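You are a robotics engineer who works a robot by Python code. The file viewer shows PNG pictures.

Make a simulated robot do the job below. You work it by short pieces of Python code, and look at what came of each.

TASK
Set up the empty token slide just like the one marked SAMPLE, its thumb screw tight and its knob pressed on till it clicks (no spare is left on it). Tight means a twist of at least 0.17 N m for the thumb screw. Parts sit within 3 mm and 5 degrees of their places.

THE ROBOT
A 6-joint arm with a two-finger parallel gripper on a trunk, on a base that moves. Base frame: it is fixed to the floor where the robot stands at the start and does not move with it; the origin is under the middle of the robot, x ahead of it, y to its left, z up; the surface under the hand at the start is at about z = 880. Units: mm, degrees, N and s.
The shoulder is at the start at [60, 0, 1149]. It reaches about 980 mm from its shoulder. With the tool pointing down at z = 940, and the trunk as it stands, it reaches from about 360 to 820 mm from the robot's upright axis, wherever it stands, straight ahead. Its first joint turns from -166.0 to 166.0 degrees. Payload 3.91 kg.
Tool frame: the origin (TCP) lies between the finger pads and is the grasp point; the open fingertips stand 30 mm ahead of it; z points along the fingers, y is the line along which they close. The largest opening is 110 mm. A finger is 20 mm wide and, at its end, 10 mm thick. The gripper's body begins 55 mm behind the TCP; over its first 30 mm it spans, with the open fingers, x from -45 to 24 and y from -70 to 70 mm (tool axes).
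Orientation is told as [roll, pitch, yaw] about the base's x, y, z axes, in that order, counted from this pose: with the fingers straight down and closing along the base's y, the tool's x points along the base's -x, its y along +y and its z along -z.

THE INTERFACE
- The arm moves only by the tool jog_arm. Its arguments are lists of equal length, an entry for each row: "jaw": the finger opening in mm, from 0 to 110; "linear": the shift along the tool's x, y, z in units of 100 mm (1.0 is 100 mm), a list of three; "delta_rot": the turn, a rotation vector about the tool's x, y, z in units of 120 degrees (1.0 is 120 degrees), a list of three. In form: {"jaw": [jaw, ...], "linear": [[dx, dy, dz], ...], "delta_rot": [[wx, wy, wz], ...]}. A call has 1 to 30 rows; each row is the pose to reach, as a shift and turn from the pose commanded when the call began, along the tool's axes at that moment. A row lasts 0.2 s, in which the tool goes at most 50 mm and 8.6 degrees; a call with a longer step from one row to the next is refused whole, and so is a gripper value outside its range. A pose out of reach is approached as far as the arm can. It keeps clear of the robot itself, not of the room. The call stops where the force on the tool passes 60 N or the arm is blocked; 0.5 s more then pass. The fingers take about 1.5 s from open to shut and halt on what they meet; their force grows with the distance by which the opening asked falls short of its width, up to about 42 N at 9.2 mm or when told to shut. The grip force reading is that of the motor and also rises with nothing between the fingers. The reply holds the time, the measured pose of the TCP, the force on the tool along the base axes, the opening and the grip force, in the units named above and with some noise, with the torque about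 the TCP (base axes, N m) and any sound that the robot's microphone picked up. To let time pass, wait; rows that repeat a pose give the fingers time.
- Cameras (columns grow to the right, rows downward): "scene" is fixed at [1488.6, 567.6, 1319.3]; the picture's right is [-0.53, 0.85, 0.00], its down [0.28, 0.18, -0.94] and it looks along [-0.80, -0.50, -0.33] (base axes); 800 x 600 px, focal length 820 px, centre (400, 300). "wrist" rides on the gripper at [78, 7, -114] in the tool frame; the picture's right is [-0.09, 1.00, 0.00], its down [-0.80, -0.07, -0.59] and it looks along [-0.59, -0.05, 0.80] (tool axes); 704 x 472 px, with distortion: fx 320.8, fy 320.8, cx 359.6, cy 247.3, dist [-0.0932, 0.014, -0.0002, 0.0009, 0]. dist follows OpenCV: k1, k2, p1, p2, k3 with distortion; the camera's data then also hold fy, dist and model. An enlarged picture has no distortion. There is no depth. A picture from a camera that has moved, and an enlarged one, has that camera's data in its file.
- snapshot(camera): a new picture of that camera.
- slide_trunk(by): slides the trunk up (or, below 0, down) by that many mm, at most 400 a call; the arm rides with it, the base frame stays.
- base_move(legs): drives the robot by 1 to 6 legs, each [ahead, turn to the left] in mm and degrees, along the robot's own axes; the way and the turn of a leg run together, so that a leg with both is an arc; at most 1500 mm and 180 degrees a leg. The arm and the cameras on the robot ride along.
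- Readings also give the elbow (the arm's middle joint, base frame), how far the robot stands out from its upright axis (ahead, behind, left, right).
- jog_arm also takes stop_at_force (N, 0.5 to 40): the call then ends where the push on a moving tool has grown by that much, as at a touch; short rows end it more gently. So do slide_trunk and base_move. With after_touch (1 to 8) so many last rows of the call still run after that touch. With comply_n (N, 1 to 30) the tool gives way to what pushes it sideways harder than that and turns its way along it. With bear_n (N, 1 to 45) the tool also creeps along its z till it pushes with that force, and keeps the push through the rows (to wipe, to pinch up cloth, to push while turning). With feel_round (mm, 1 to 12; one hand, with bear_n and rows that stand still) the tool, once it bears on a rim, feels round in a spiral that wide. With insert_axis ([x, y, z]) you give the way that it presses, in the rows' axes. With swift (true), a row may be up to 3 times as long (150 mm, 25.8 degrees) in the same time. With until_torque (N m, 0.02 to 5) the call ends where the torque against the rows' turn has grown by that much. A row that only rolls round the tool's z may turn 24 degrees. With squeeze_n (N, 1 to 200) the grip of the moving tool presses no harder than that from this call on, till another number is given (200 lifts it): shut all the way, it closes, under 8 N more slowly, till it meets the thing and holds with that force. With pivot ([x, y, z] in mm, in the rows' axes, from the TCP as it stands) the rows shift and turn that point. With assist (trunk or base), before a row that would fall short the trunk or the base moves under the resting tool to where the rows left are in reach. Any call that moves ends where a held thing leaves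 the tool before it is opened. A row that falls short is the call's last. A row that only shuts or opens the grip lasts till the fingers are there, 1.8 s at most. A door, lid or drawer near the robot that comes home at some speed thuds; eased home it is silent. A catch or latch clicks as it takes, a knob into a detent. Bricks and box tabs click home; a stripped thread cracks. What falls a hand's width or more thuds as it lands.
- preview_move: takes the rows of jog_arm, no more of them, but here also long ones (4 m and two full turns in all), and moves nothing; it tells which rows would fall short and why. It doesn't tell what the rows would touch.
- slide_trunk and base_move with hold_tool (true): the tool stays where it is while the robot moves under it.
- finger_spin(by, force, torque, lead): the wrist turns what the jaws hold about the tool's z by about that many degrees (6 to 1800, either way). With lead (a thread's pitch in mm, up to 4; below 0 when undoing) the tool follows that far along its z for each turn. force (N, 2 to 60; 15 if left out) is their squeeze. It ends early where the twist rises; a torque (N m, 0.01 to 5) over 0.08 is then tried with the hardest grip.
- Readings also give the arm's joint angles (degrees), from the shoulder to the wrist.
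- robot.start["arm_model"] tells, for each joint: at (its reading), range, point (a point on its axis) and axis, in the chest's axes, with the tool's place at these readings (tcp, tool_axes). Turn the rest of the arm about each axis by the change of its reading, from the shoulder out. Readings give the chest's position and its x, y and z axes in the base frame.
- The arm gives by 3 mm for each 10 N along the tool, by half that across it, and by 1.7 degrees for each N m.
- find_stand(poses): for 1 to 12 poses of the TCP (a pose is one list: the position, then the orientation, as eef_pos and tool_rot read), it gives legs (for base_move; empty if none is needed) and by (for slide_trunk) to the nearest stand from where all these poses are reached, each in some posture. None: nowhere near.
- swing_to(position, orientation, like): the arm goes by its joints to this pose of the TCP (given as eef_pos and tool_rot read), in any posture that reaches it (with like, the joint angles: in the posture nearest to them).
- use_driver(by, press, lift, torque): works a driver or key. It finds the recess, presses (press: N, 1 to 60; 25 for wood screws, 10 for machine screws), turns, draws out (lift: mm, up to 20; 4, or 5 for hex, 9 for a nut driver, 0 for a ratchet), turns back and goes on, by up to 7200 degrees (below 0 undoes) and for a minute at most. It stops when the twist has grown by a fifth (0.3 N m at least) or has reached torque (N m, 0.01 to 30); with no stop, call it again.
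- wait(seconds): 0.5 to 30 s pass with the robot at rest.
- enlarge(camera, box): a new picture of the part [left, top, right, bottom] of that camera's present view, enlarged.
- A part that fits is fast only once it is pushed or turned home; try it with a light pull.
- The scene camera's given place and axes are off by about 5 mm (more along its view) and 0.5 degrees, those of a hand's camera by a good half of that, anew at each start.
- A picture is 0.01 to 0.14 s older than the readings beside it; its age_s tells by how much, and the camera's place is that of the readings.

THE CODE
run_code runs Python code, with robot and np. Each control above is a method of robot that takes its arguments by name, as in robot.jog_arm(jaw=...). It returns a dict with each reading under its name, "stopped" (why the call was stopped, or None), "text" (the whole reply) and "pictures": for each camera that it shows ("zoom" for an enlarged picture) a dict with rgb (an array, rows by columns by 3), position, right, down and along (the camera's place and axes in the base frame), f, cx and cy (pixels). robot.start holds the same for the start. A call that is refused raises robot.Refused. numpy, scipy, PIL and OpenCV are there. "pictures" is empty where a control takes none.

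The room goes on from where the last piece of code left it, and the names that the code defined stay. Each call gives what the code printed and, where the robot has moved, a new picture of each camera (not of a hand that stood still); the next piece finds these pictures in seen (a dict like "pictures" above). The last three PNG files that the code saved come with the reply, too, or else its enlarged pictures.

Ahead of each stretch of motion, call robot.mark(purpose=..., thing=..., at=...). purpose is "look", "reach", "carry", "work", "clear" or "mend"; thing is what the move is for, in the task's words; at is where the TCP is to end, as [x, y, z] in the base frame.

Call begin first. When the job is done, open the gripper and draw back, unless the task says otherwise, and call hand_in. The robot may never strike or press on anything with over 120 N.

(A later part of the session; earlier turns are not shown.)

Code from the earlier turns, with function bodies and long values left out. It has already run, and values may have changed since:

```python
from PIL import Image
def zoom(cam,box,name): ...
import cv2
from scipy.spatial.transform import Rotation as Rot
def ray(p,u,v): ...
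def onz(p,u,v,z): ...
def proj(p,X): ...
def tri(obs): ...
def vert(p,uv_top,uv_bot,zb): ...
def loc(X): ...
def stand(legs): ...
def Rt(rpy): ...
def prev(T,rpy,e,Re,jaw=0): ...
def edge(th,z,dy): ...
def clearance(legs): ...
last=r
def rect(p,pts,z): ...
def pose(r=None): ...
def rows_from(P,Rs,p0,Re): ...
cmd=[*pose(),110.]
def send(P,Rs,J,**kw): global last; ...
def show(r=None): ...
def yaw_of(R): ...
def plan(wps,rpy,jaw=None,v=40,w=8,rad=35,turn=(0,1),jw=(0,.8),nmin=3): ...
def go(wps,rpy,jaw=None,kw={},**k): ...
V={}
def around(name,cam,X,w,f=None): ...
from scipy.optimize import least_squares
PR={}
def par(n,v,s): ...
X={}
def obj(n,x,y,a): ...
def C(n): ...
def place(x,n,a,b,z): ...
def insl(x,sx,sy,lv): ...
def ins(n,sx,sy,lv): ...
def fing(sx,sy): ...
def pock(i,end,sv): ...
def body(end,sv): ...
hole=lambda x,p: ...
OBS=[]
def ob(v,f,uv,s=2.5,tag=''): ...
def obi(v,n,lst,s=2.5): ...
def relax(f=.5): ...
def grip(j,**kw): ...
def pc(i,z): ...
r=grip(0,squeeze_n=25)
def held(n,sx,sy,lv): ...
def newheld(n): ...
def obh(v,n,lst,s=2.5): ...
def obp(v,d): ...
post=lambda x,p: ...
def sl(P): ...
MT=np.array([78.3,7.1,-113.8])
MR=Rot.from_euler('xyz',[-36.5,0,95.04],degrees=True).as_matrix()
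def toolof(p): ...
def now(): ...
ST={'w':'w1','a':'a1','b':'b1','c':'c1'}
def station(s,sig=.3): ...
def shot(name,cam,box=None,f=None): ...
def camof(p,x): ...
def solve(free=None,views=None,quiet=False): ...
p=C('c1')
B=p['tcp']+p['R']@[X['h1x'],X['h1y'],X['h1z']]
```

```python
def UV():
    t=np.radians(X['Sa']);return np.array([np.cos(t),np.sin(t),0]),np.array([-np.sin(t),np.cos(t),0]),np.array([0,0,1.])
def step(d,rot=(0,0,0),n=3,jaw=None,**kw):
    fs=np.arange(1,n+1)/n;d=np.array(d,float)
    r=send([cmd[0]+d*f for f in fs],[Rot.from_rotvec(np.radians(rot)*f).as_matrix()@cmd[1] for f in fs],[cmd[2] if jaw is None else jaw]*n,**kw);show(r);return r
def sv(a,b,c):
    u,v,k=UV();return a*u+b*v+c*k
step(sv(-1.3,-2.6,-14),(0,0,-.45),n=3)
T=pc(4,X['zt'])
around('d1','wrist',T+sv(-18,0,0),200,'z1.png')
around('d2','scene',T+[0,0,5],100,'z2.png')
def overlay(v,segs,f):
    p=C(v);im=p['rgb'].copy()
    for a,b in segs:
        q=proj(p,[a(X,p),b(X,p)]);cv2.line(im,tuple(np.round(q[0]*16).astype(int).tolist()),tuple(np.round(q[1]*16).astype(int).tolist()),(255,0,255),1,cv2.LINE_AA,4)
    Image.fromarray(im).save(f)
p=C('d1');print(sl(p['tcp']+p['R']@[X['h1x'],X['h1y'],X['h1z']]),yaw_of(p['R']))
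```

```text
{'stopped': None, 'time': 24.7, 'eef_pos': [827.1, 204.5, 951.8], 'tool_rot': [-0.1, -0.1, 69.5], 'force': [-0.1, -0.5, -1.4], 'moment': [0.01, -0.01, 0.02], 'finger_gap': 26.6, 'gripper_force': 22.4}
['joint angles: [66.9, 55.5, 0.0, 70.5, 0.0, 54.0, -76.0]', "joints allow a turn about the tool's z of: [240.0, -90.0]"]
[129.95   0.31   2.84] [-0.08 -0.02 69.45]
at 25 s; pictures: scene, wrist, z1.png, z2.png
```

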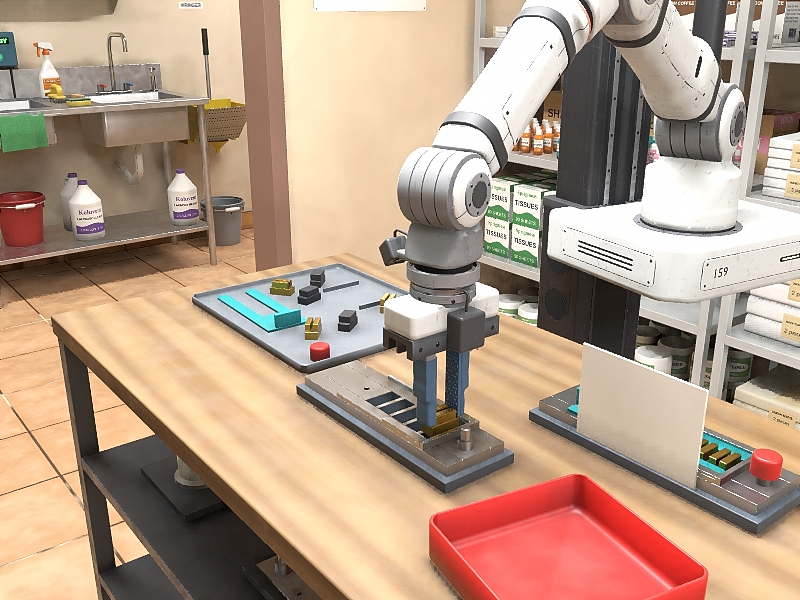

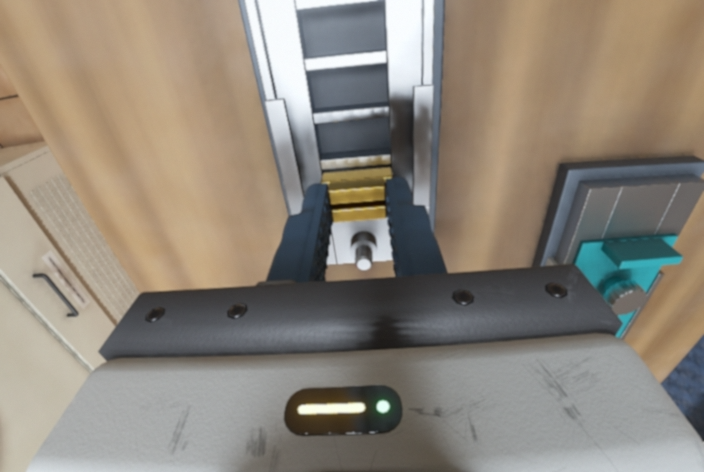

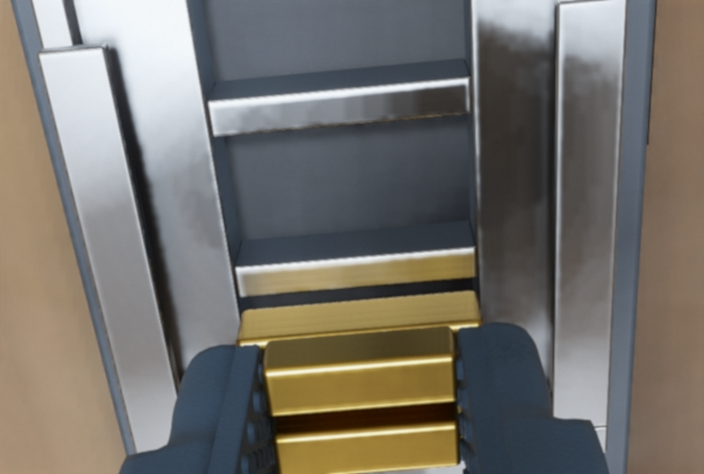

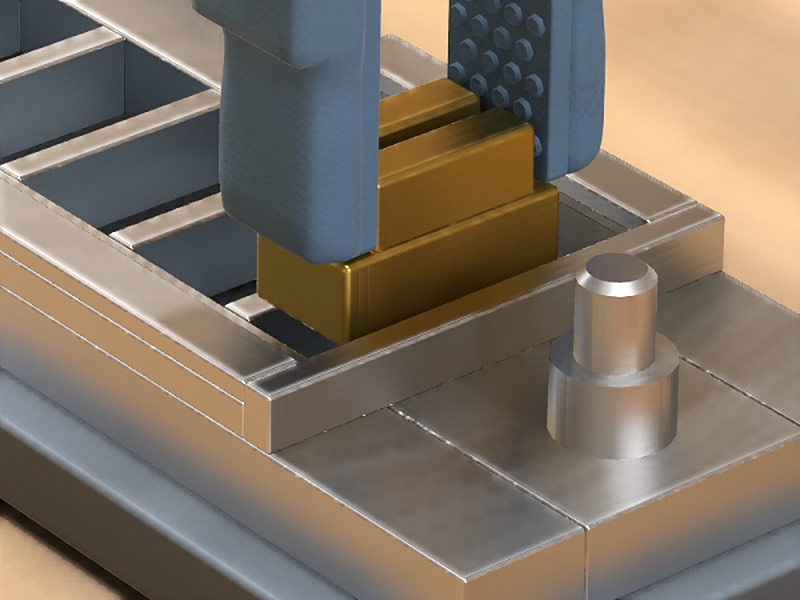

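```python
station('d',.5)
for s in 'wabc':
    for i in range(3): PR[f'o{s}{i}']=(0,.5)
obp('d1',{(2,1,-1):(208,101),(2,1,1):(469,77),(3,0,-1):(214,138),(3,0,1):(471,113),(3,1,-1):(235,268),(3,1,1):(475,247),(4,0,-1):(240,297),(4,0,1):(476,277)})
obh('d1','h1',[(-1,1,0,242,311),(1,1,0,476,291),(-1,1,2,265,372),(1,1,2,455,356)])
obh('d2','h1',[(-1,1,0,258,295),(-1,-1,1,348,264),(1,-1,1,558,186),(1,-1,2,533,124),(1,1,2,445,77)])
solve(quiet=True)
p=C('d1');print(sl(p['tcp']+p['R']@[X['h1x'],X['h1y'],X['h1z']]),sl(pc(4,0)),[round(X[f'od{i}'],2) for i in range(3)],X['Sa'],X['h1w'])
```

```text
[]
[128.65   0.17   3.56] [ 128.72    0.   -904.76] [-0.15, -0.69, 0.35] 69.62166384191488 -0.16239019740997768
at 25 s; pictures: none, as the robot has not moved
```

```python
r=step([0,0,-16.5],n=6,stop_at_force=4)
around('e2','scene',T+[0,0,5],100,'z2.png');
```

```text
{'stopped': None, 'time': 26.1, 'eef_pos': [829.5, 203.7, 937.4], 'tool_rot': [0.0, -0.1, 69.5], 'force': [1.3, -1.4, 1.2], 'moment': [-0.06, 0.01, 0.0], 'finger_gap': 26.6, 'gripper_force': 21.9}
['joint angles: [66.9, 56.9, 0.0, 70.2, 0.0, 52.9, -76.0]', "joints allow a turn about the tool's z of: [240.0, -90.0]"]
at 26 s; pictures: scene, wrist, z2.png
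```

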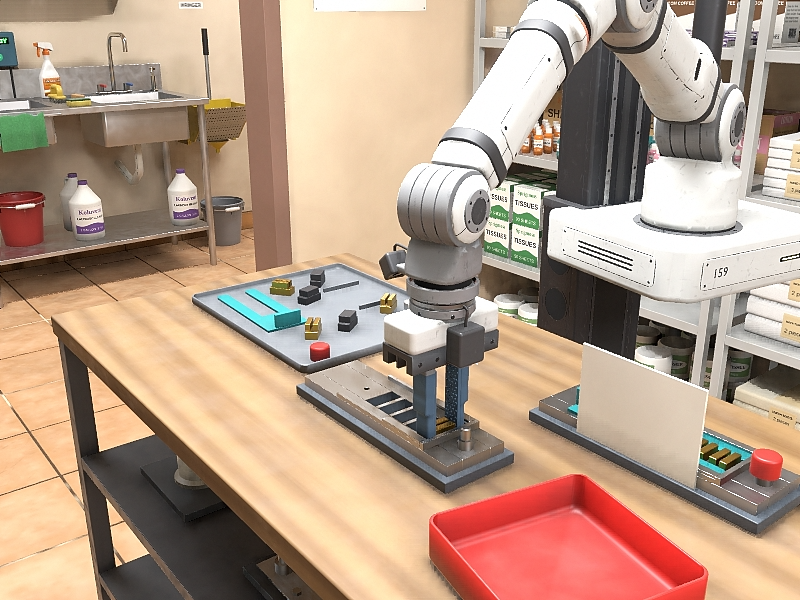

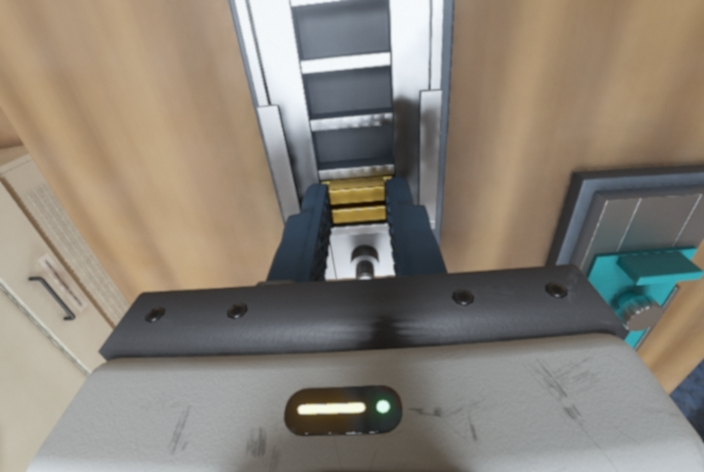

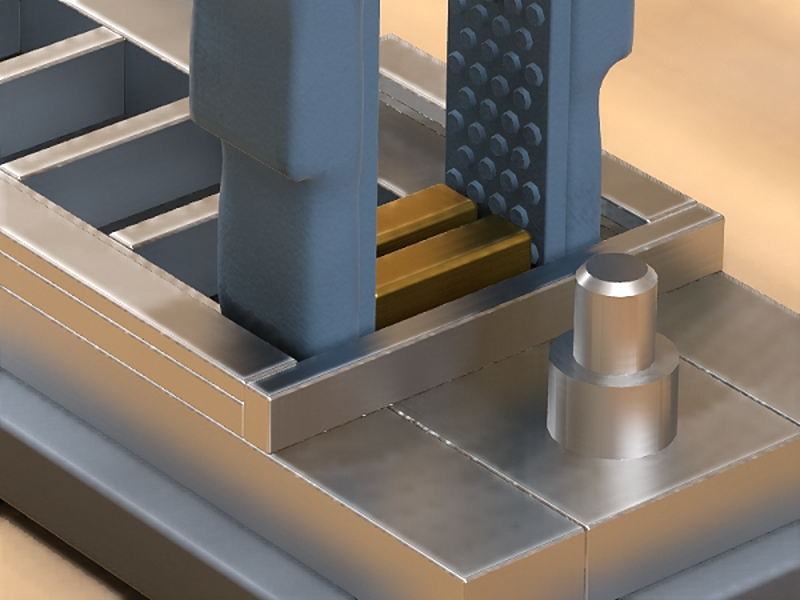

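```python
cmd[0]=cmd[0]+[.5,.2,.7]
print(cmd[0],yaw_of(cmd[1]))
def fetch(n,thing,yaw,tag):
    robot.mark(purpose='clear',thing='insert in its pocket',at=list(cmd[0]+[0,0,50]))
    grip(33)
    T=[X[n+'x'],X[n+'y'],927.2]
    robot.mark(purpose='reach',thing=thing,at=T)
    go([[*cmd[0][:2],990],[*T[:2],990],T],yaw,jaw=39,jw=(.3,1),turn=(.2,.8),rad=30)
    around(tag+'1','wrist',[T[0],T[1],900],160,'z1.png')
    around(tag+'2','scene',[T[0],T[1],905],100,'z2.png')
    print(T,V[tag+'1']['tcp'])
fetch('bA','brass insert',X['bAa']+90,'f')
```

```text
[828.11 204.98 935.6 ] [ 0.    0.   69.68]
{'stopped': None, 'time': 26.9, 'eef_pos': [828.3, 204.7, 936.4], 'tool_rot': [-0.1, 0.0, 69.5], 'force': [0.1, 0.3, 0.0], 'moment': [-0.02, 0.03, 0.02], 'finger_gap': 32.7, 'gripper_force': 0.2}
['mean force: [0.15, 0.02, 0.96]', 'joint angles: [66.8, 57.0, 0.0, 70.3, -0.1, 52.7, -75.9]', "joints allow a turn about the tool's z of: [240.0, -90.0]"]
{'stopped': None, 'time': 30.4, 'eef_pos': [645.0, -99.2, 926.4], 'tool_rot': [-0.1, 0.0, 117.7], 'force': [0.1, -0.1, -1.0], 'moment': [-0.05, -0.01, 0.0], 'finger_gap': 38.6, 'gripper_force': 0.1}
['joint angles: [98.5, 50.6, 0.0, 85.7, 0.2, 43.6, -155.9]', "joints allow a turn about the tool's z of: [320.0, -10.0]"]
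[644.8449570062261, -98.81086365009375, 927.2] [644.53 -97.93 927.14]
at 30 s; pictures: scene, wrist, z1.png, z2.png
```

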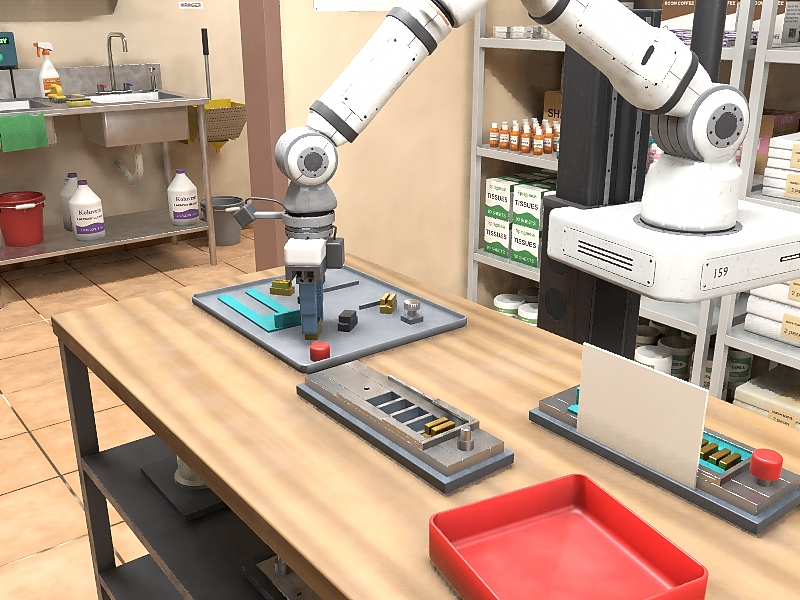

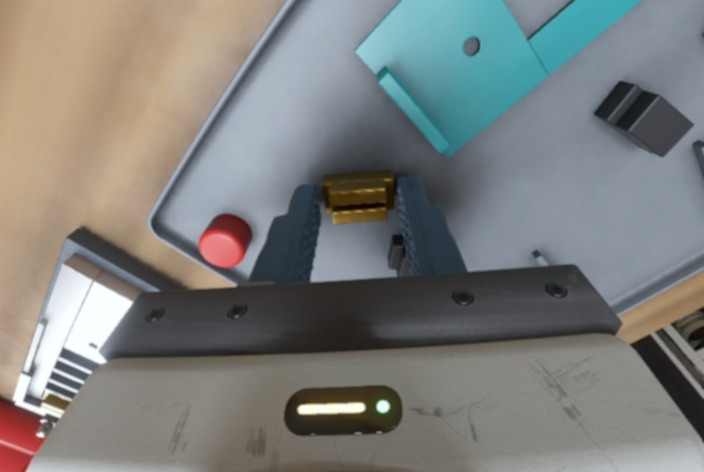

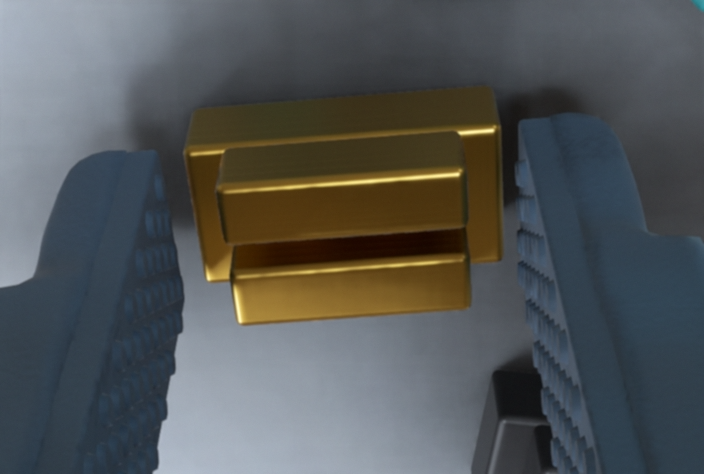

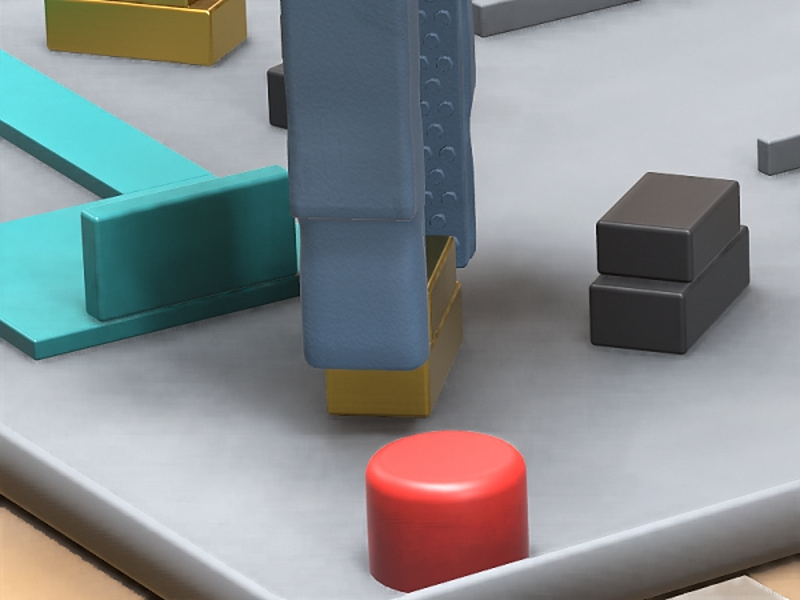

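```python
shot('f3','wrist',[345,0,585,165],'f3.png');shot('f4','wrist',[165,200,285,280],'f4.png');shot('f5','wrist',[570,65,704,165],'f5.png')
station('f',.5)
obi('f1','bA',[(1,-1,2,217,187),(-1,-1,2,466,169),(-1,1,2,471,308),(1,1,2,237,326),(1,-1,1,184,150),(-1,-1,1,501,125),(-1,1,1,502,261),(1,1,1,206,283),(1,-1,0,191,109),(-1,-1,0,493,85)])
ob('f1',fing(1,-1),(155,150));ob('f1',fing(1,1),(519,120))
def bring(i,thing,tag,du=0):
    r=grip(0,squeeze_n=25)
    assert 24<r['finger_gap']<29
    T=pc(i,X['zt']+44+4)+sv(du,0,0)
    robot.mark(purpose='carry',thing=thing,at=list(pc(i,X['zt']+32)))
    go([[*cmd[0][:2],995],[*T[:2],995],T],X['Sa'],turn=(.2,.8),rad=30)
    T=pc(i,X['zt'])
    around(tag+'1','wrist',T+sv(-18,0,0),200,'z1.png')
    around(tag+'2','scene',T+[0,0,5],100,'z2.png');station(tag,.5)
    print(sl(cmd[0]),sl(V[tag+'1']['tcp']),sl(last['eef_pos']))
bring(3,'brass insert','g',.3)
```

```text
{'stopped': None, 'time': 31.3, 'eef_pos': [644.9, -99.3, 926.2], 'tool_rot': [-0.1, 0.0, 117.7], 'force': [-0.2, -0.8, -0.8], 'moment': [-0.02, 0.0, 0.01], 'finger_gap': 26.5, 'gripper_force': 24.2}
['mean force: [-0.12, -0.07, 0.04]', 'joint angles: [98.5, 50.7, 0.0, 85.7, 0.2, 43.6, -155.9]', "joints allow a turn about the tool's z of: [320.0, -10.0]"]
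{'stopped': None, 'time': 34.6, 'eef_pos': [820.0, 183.1, 953.8], 'tool_rot': [-0.2, -0.1, 69.3], 'force': [-1.0, -0.3, -1.2], 'moment': [-0.04, -0.02, 0.02], 'finger_gap': 26.5, 'gripper_force': 23.7}
['joint angles: [68.8, 54.6, 0.0, 72.1, -0.1, 53.0, -77.7]', "joints allow a turn about the tool's z of: [250.0, -90.0]"]
[104.94  -0.    48.  ] [105.85  -1.05  47.8 ] [105.17   0.18  49.04]
at 35 s; pictures: scene, wrist, f5.png, z1.png, z2.png
```

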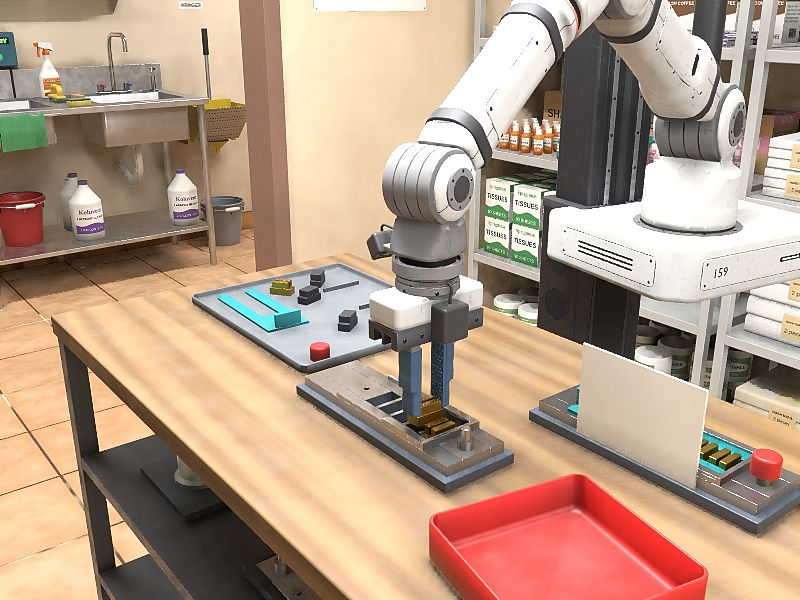

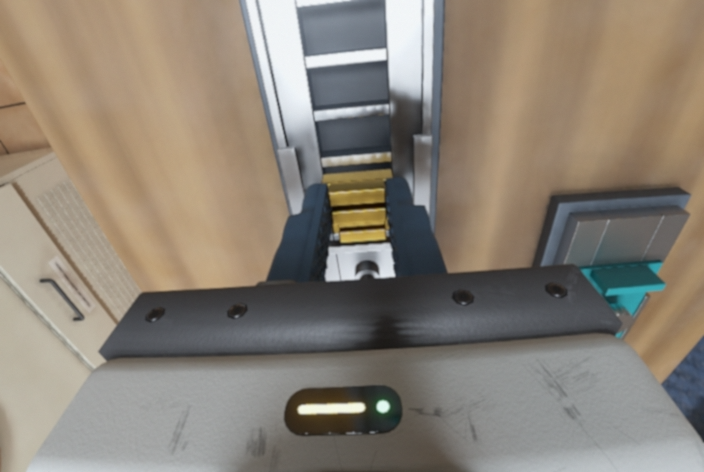

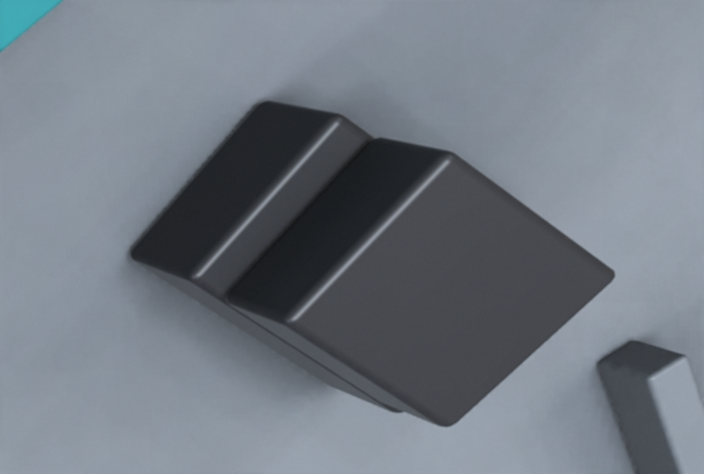

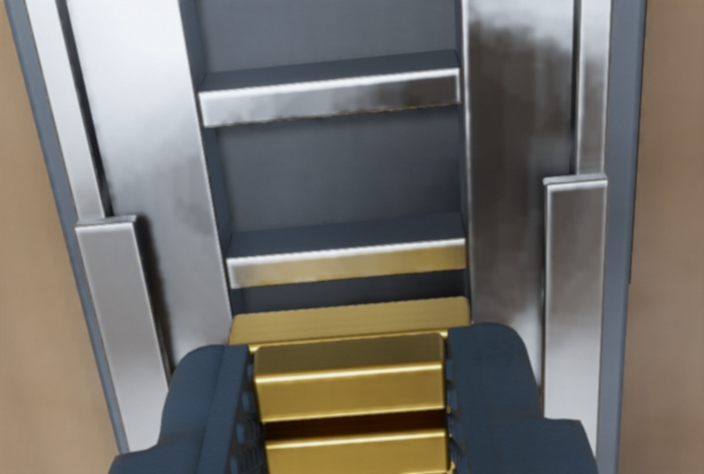

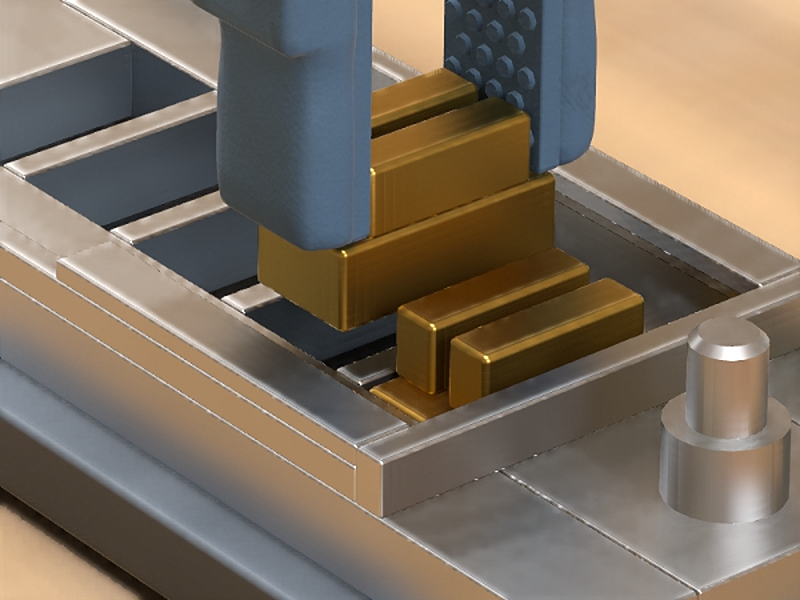

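```python
obi('f5','kB',[(1,-1,2,451,152),(1,1,2,289,323),(-1,1,2,449,429),(-1,-1,2,617,274),(1,-1,0,262,99),(1,1,0,127,257)])
newheld('h2')
obp('g1',{(1,1,-1):(198,93),(1,1,1):(459,68),(2,0,-1):(203,128),(2,0,1):(461,104),(2,1,-1):(226,259),(2,1,1):(465,239),(3,0,-1):(231,289),(3,0,1):(467,268)})
obh('g1','h2',[(-1,1,0,233,316),(1,1,0,467,296),(-1,1,2,255,378),(1,1,2,444,362)])
obh('g2','h2',[(-1,1,0,258,281),(-1,-1,0,343,333),(-1,-1,1,344,251),(1,-1,1,554,174),(1,-1,2,530,113),(1,1,2,443,68),(-1,-1,2,373,170)])
obp('g2',{(2,1,-1):(221,299),(3,0,-1):(243,312),(1,1,-1):(110,231),(2,0,-1):(131,243),(0,0,1):(132,42)})
solve(quiet=True)
def off(tag,h,i):
    p=C(tag+'1');d=sl(p['tcp']+p['R']@[X[h+'x'],X[h+'y'],X[h+'z']])-sl(pc(i,X['zt']))
    print('offset',d,'held',[round(X[h+k],2) for k in 'xyzrpw'],'tcp',sl(p['tcp']),yaw_of(p['R']),round(X['Sa'],2));return d
d=off('g','h2',3)
```

```text
[]
offset [1.39 0.02 5.24] held [0.04, 0.15, 42.76, 0.1, -0.34, -0.24] tcp [106.01   0.05  48.  ] [-0.26  0.13 69.31] 69.54
at 35 s; pictures: none, as the robot has not moved
```

```python
def seat(d,dyaw=0):
    c=sv(-d[0],-d[1],0);R=Rot.from_euler('z',dyaw,degrees=True).as_matrix()@cmd[1]
    zs=[-.8,-2]+list(np.linspace(-2,-(d[2]+13),6)[1:])
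    r=send([cmd[0]+c+[0,0,z] for z in zs],[R]*len(zs),[0]*len(zs),stop_at_force=4);show(r)
    print(sl(r['eef_pos']),sl(now()[0]))
    around('e2','scene',cmd[0]-[0,0,27],100,'z2.png')
seat(d,.35)
```

```text
{'stopped': None, 'time': 36.3, 'eef_pos': [820.5, 181.1, 937.7], 'tool_rot': [-0.1, 0.0, 69.8], 'force': [1.2, 0.5, 1.8], 'moment': [0.02, 0.04, 0.03], 'finger_gap': 26.5, 'gripper_force': 23.6}
['joint angles: [68.9, 56.1, 0.0, 72.1, 0.0, 51.6, -78.4]', "joints allow a turn about the tool's z of: [250.0, -90.0]"]
[103.51  -0.72  32.87] [102.75  -0.68  32.22]
at 36 s; pictures: scene, wrist, z2.png
```

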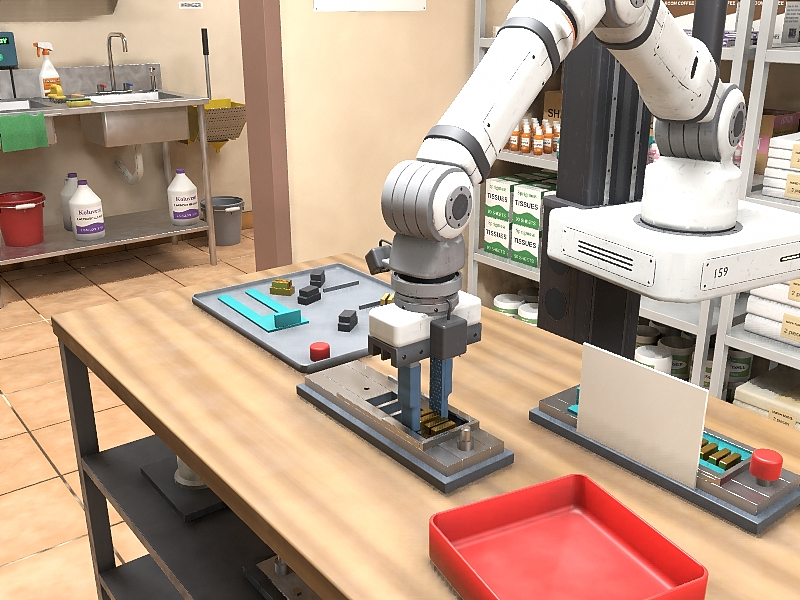

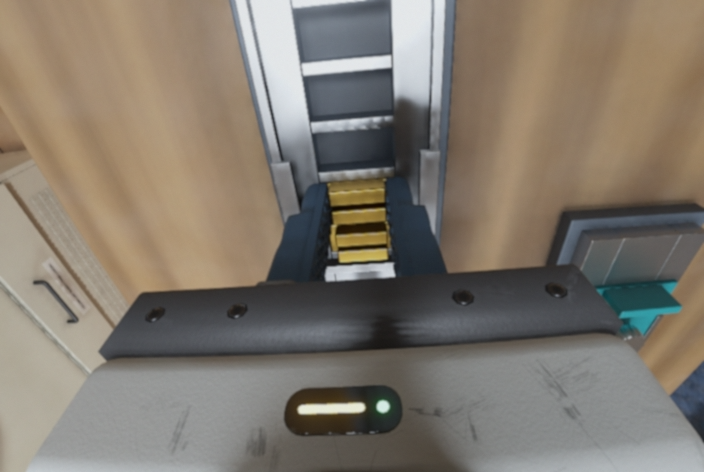

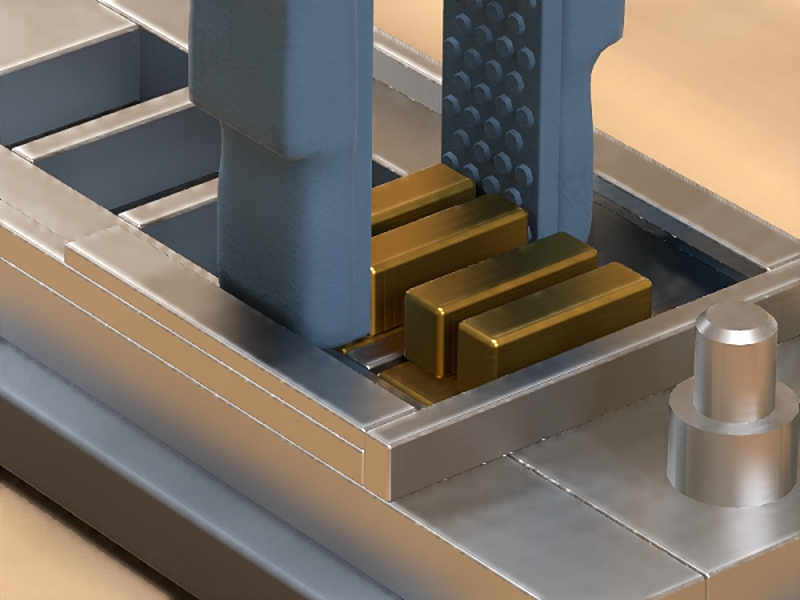

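```python
fetch('kA','black blank insert',X['kAa']+90,'h')
shot('h3','wrist',[150,0,704,280],'z3.png');
```

```text
{'stopped': None, 'time': 37.0, 'eef_pos': [820.6, 181.9, 936.7], 'tool_rot': [0.0, 0.0, 69.8], 'force': [-0.7, 0.1, 3.9], 'moment': [0.02, 0.08, -0.02], 'finger_gap': 32.5, 'gripper_force': 0.1}
['mean force: [0.14, 0.17, 3.04]', 'joint angles: [69.0, 56.2, 0.0, 72.0, 0.0, 51.7, -78.4]', "joints allow a turn about the tool's z of: [250.0, -90.0]"]
{'stopped': None, 'time': 40.2, 'eef_pos': [595.1, -75.3, 926.8], 'tool_rot': [0.1, -0.1, 105.7], 'force': [0.8, 0.1, -1.1], 'moment': [-0.04, 0.01, 0.01], 'finger_gap': 38.7, 'gripper_force': 0.0}
['joint angles: [99.6, 45.1, 0.0, 97.8, -0.1, 37.2, -144.8]', "joints allow a turn about the tool's z of: [310.0, -20.0]"]
[594.8329017013036, -74.81979973333127, 927.2] [596.19 -73.72 926.05]
at 40 s; pictures: scene, wrist, z1.png, z2.png, z3.png
```

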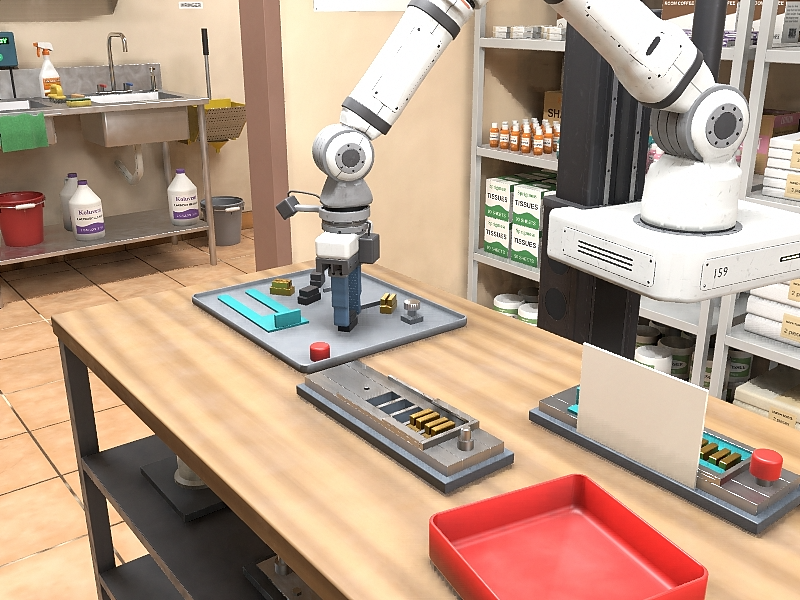

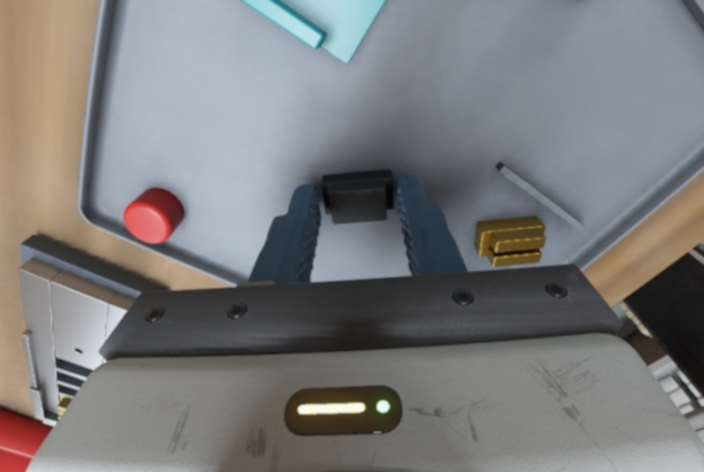

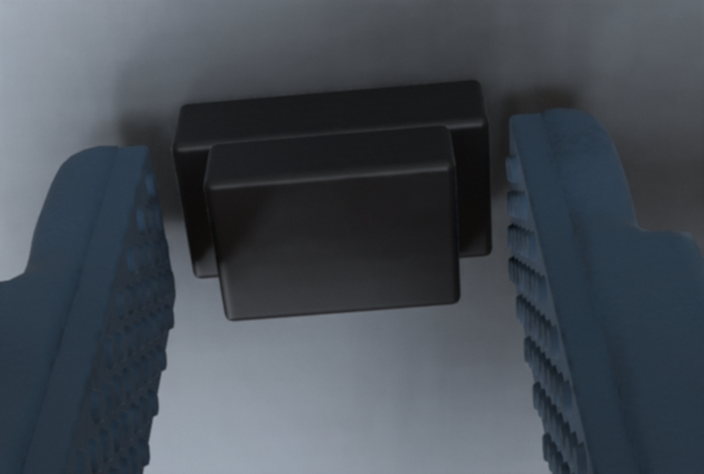

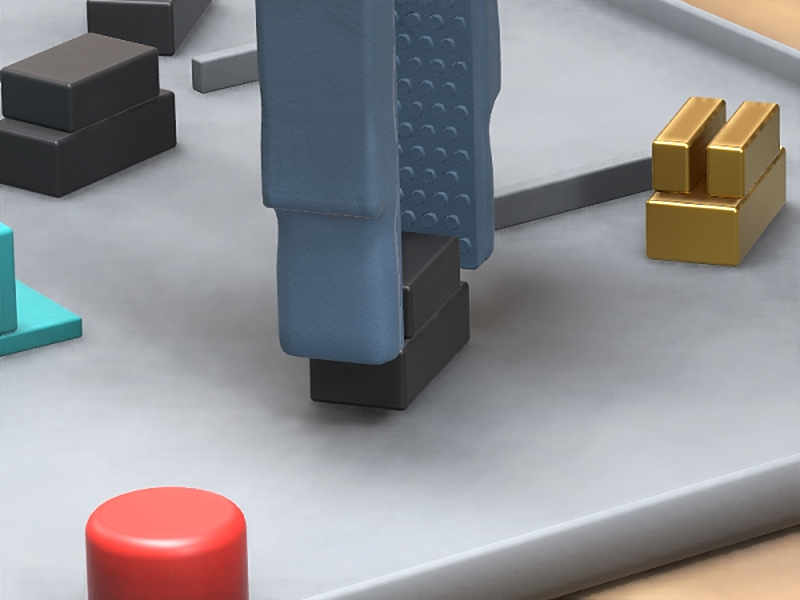

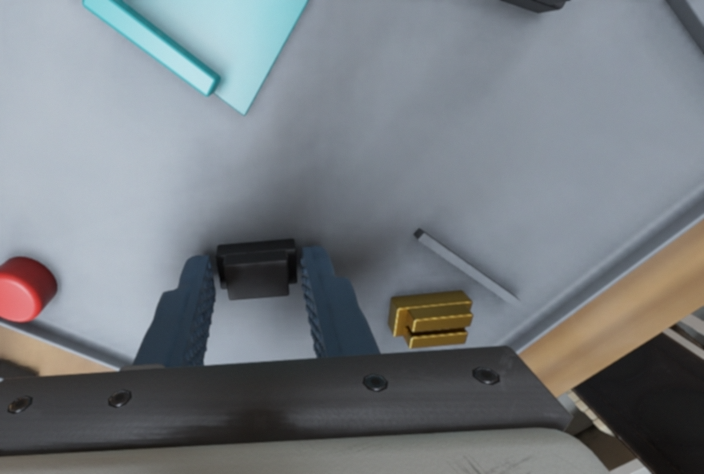

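```python
shot('h4','wrist',[95,175,215,255],'h4.png');station('h',.6)
obi('h1','kA',[(1,-1,2,205,185),(-1,-1,2,454,164),(-1,1,2,460,303),(1,1,2,226,321),(1,-1,1,173,147),(-1,-1,1,489,121),(-1,1,1,492,255),(1,1,1,194,279),(1,-1,0,180,105),(-1,-1,0,480,80)])
bring(2,'black blank insert','i',-.3)
```

```text
{'stopped': None, 'time': 41.2, 'eef_pos': [595.0, -75.3, 926.9], 'tool_rot': [0.0, 0.0, 105.7], 'force': [0.2, 0.4, -0.7], 'moment': [-0.02, -0.01, -0.01], 'finger_gap': 26.0, 'gripper_force': 22.0}
['mean force: [-0.02, 0.18, -0.1]', 'joint angles: [99.6, 45.1, 0.0, 97.9, -0.1, 37.2, -144.8]', "joints allow a turn about the tool's z of: [310.0, -20.0]"]
{'stopped': None, 'time': 44.2, 'eef_pos': [812.2, 158.7, 954.2], 'tool_rot': [-0.2, 0.1, 69.8], 'force': [-0.2, -0.3, -0.4], 'moment': [0.01, 0.06, -0.05], 'finger_gap': 26.0, 'gripper_force': 22.0}
['joint angles: [70.9, 54.0, 0.0, 73.5, -0.2, 52.3, -80.1]', "joints allow a turn about the tool's z of: [250.0, -90.0]"]
[80.15  0.   48.  ] [81.07 -0.1  47.57] [79.62 -0.77 49.37]
at 44 s; pictures: scene, wrist, h4.png, z1.png, z2.png
```

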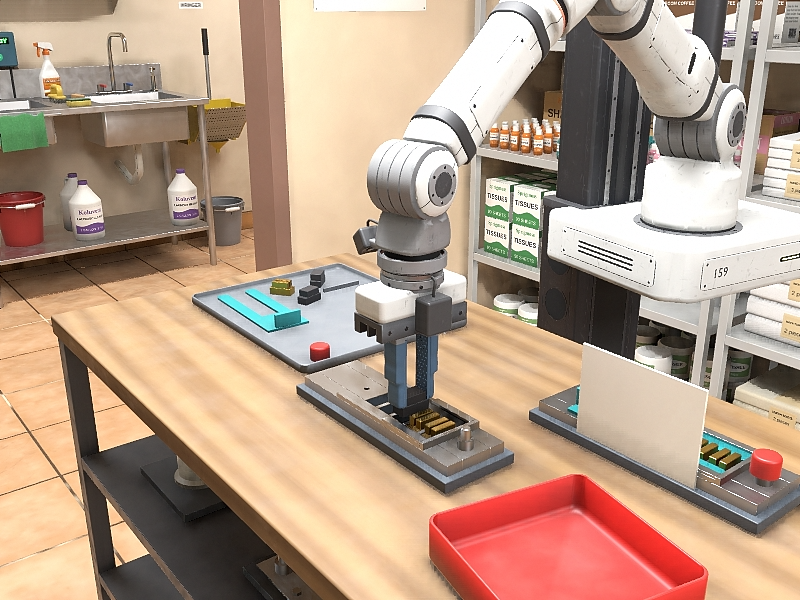

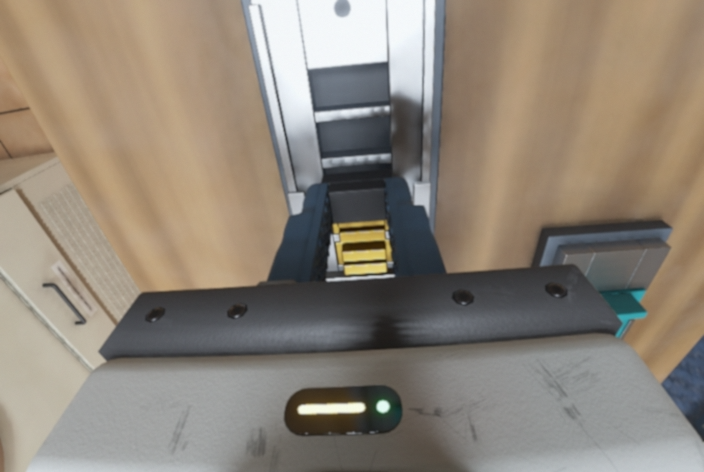

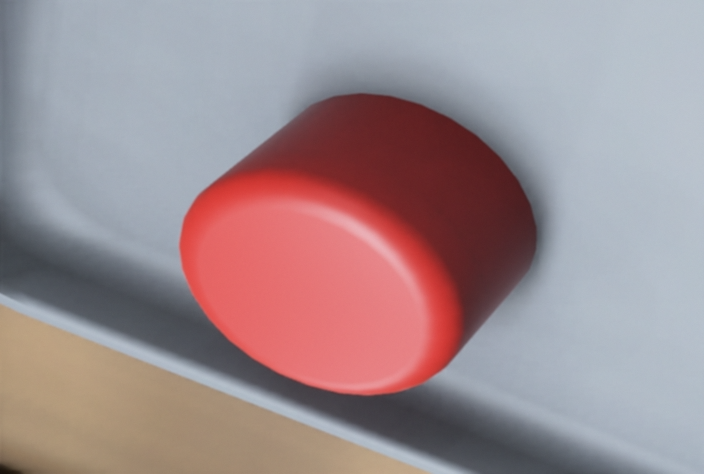

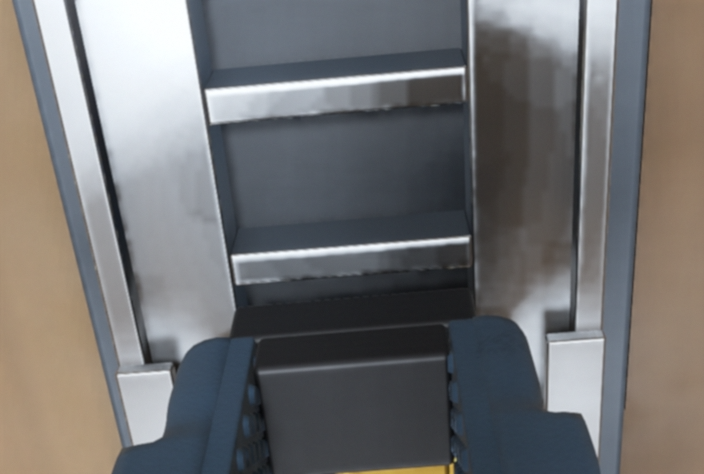

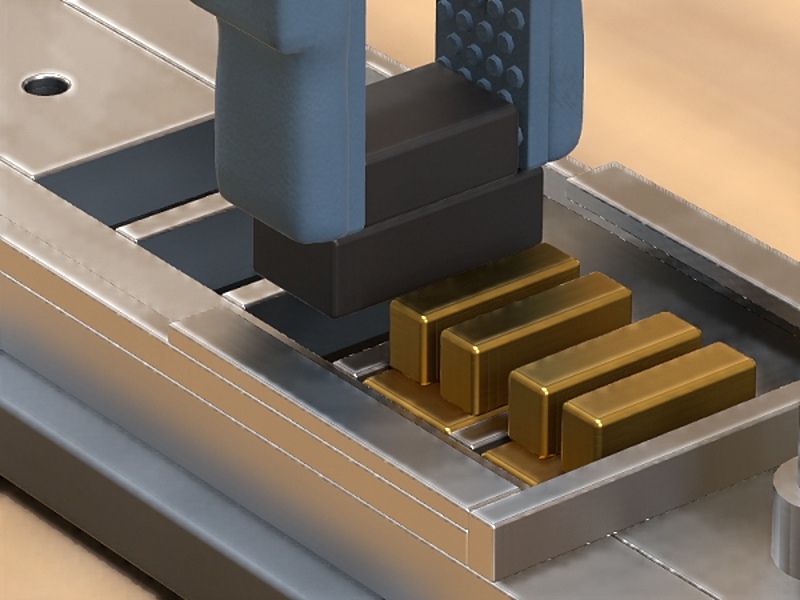

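```python
shot('i3','wrist',[240,0,450,140],'i3.png')
newheld('h3')
obp('i1',{(0,1,-1):(204,89),(0,1,1):(465,65),(1,0,-1):(209,125),(1,0,1):(467,102),(1,1,-1):(231,255),(1,1,1):(470,235),(2,0,-1):(235,285),(2,0,1):(472,265)})
obh('i1','h3',[(-1,1,0,236,307),(1,1,0,471,287),(-1,1,2,257,371),(1,1,2,447,356),(1,-1,2,451,465)])
obh('i2','h3',[(-1,1,0,253,270),(-1,-1,0,333,320),(-1,-1,1,335,241),(1,-1,1,543,167),(1,-1,2,518,107),(1,1,2,435,61)])
ob('i2',hole,(47,85))
solve(quiet=True)
d=off('i','h3',2)
def seat(d,dyaw=0):
    c=sv(-d[0],-d[1],0);R=Rot.from_euler('z',dyaw,degrees=True).as_matrix()@cmd[1]
    zs=[-.8,-2]+list(np.linspace(-2,-(d[2]+12),6)[1:])
    r=send([cmd[0]+c+[0,0,z] for z in zs],[R]*len(zs),[0]*len(zs),stop_at_force=4);show(r)
    print(sl(r['eef_pos']),sl(now()[0]))
    around('e2','scene',cmd[0]-[0,0,27],100,'z2.png')
if np.abs(d[:2]).max()<2: seat(d*[.7,.7,1])
```

```text
[]
offset [ 0.25 -0.06  5.78] held [0.6, 0.07, 42.3, -0.12, 0.42, -0.01] tcp [81.19  0.09 48.07] [-0.3   0.11 69.74] 69.53
{'stopped': "stopped in row 7: the force on the tool changed by as much as was asked; the commanded pose now lies on the row's line, as far along as the tool got", 'time': 46.5, 'eef_pos': [812.8, 158.9, 936.5], 'tool_rot': [-0.2, 0.1, 69.8], 'force': [0.7, 0.0, 0.8], 'moment': [0.0, 0.0, -0.01], 'finger_gap': 26.0, 'gripper_force': 22.4}
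['joint angles: [70.9, 55.5, 0.0, 73.4, -0.2, 50.8, -80.2]', "joints allow a turn about the tool's z of: [250.0, -90.0]", "stopped in row 7: the force on the tool changed by as much as was asked; the commanded pose now lies on the row's line, as far along as the tool got"]
[79.89 -1.22 31.8 ] [80.96 -0.48 31.36]
at 46 s; pictures: scene, wrist, i3.png, z2.png
```

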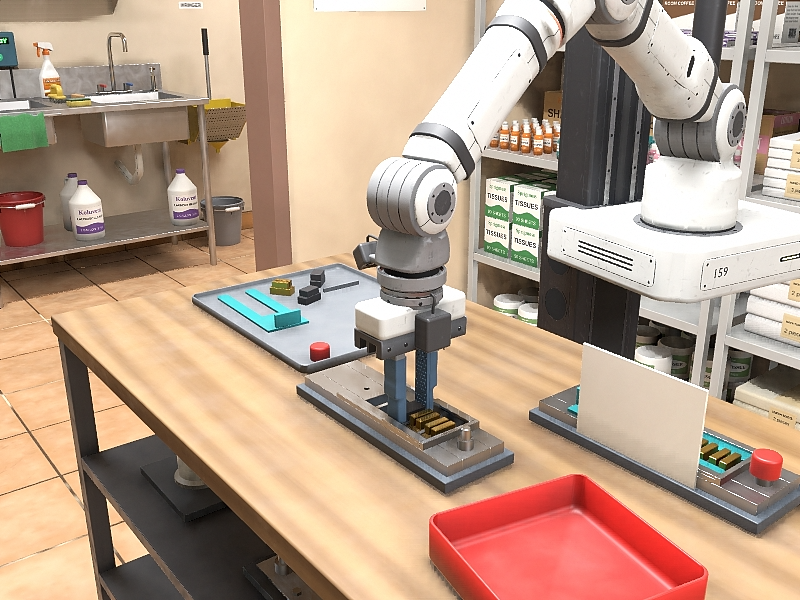

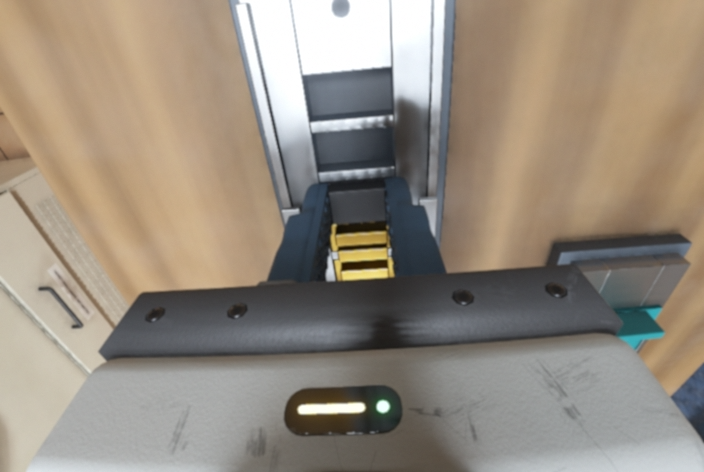

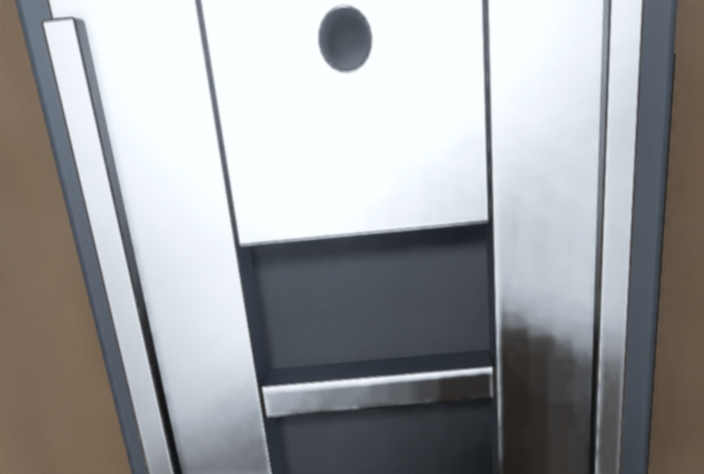

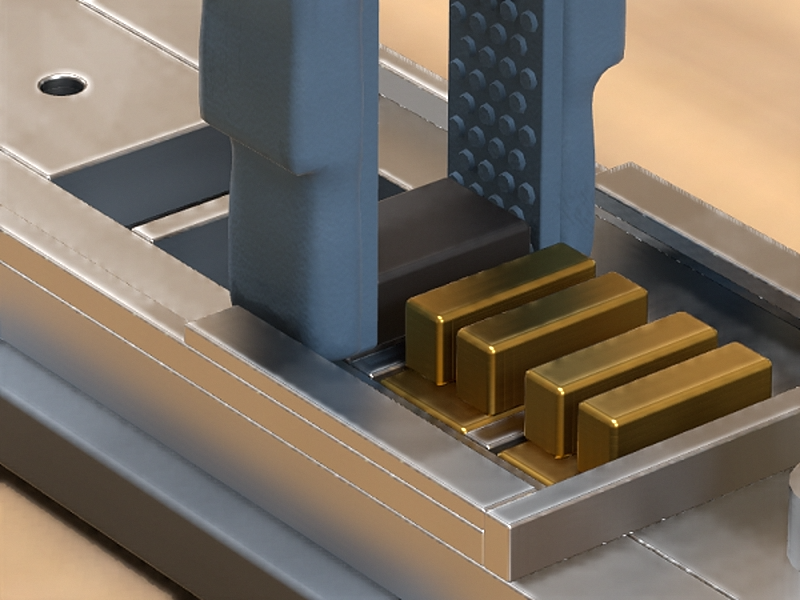

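```python
cmd[0]=place(X,'S',79.97,0.04,936.2);cmd[1]=Rt([0,0,69.6])
import re
def send(P,Rs,J,**kw):
    global last
    lin,rot=rows_from(P,Rs,cmd[0],cmd[1])
    r=robot.jog_arm(jaw=[float(j) for j in J],linear=lin,delta_rot=rot,**kw);last=r
    m=re.search(r'row (\d+)',r['stopped'] or '')
    if m and "row's line" in r['stopped']:
        i=int(m.group(1))-1;a=np.array(P[i-1]) if i else cmd[0];d=np.array(P[i])-a;d/=np.linalg.norm(d)+1e-9
        cmd[0]=a+d*np.dot(pose(r)[0]-a,d);cmd[1]=Rs[i]
    elif r['stopped'] or any(k in kw for k in('bear_n','comply_n')): cmd[0],cmd[1]=pose(r)
    else: cmd[0],cmd[1]=np.array(P[-1],float),Rs[-1]
    cmd[2]=J[-1]
    return r
ob('i3',hole,(345,38));obp('i3',{(0,0,-1):(240,246),(0,0,1):(488,222),(0,1,-1):(262,388),(0,1,1):(492,366)})
fetch('bC','brass insert',X['bCa']+90,'j')
```

```text
{'stopped': None, 'time': 47.0, 'eef_pos': [812.8, 159.0, 936.2], 'tool_rot': [-0.1, 0.1, 69.3], 'force': [-0.5, 0.0, -0.1], 'moment': [-0.01, -0.01, 0.03], 'finger_gap': 33.2, 'gripper_force': 0.1}
['mean force: [-0.06, 0.22, 0.26]', 'joint angles: [70.9, 55.5, 0.0, 73.4, -0.2, 50.9, -79.7]', "joints allow a turn about the tool's z of: [250.0, -90.0]"]
{'stopped': None, 'time': 50.7, 'eef_pos': [503.4, -62.8, 926.1], 'tool_rot': [-0.3, -0.2, 107.0], 'force': [-1.1, 0.9, 0.9], 'moment': [0.01, -0.04, -0.04], 'finger_gap': 39.0, 'gripper_force': 0.0}
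['joint angles: [105.5, 38.4, 0.0, 113.3, 0.8, 28.3, -152.8]', "joints allow a turn about the tool's z of: [320.0, -20.0]"]
[504.3535644520735, -63.28311703383678, 927.2] [504.64 -63.07 924.08]
at 51 s; pictures: scene, wrist, z1.png, z2.png
```

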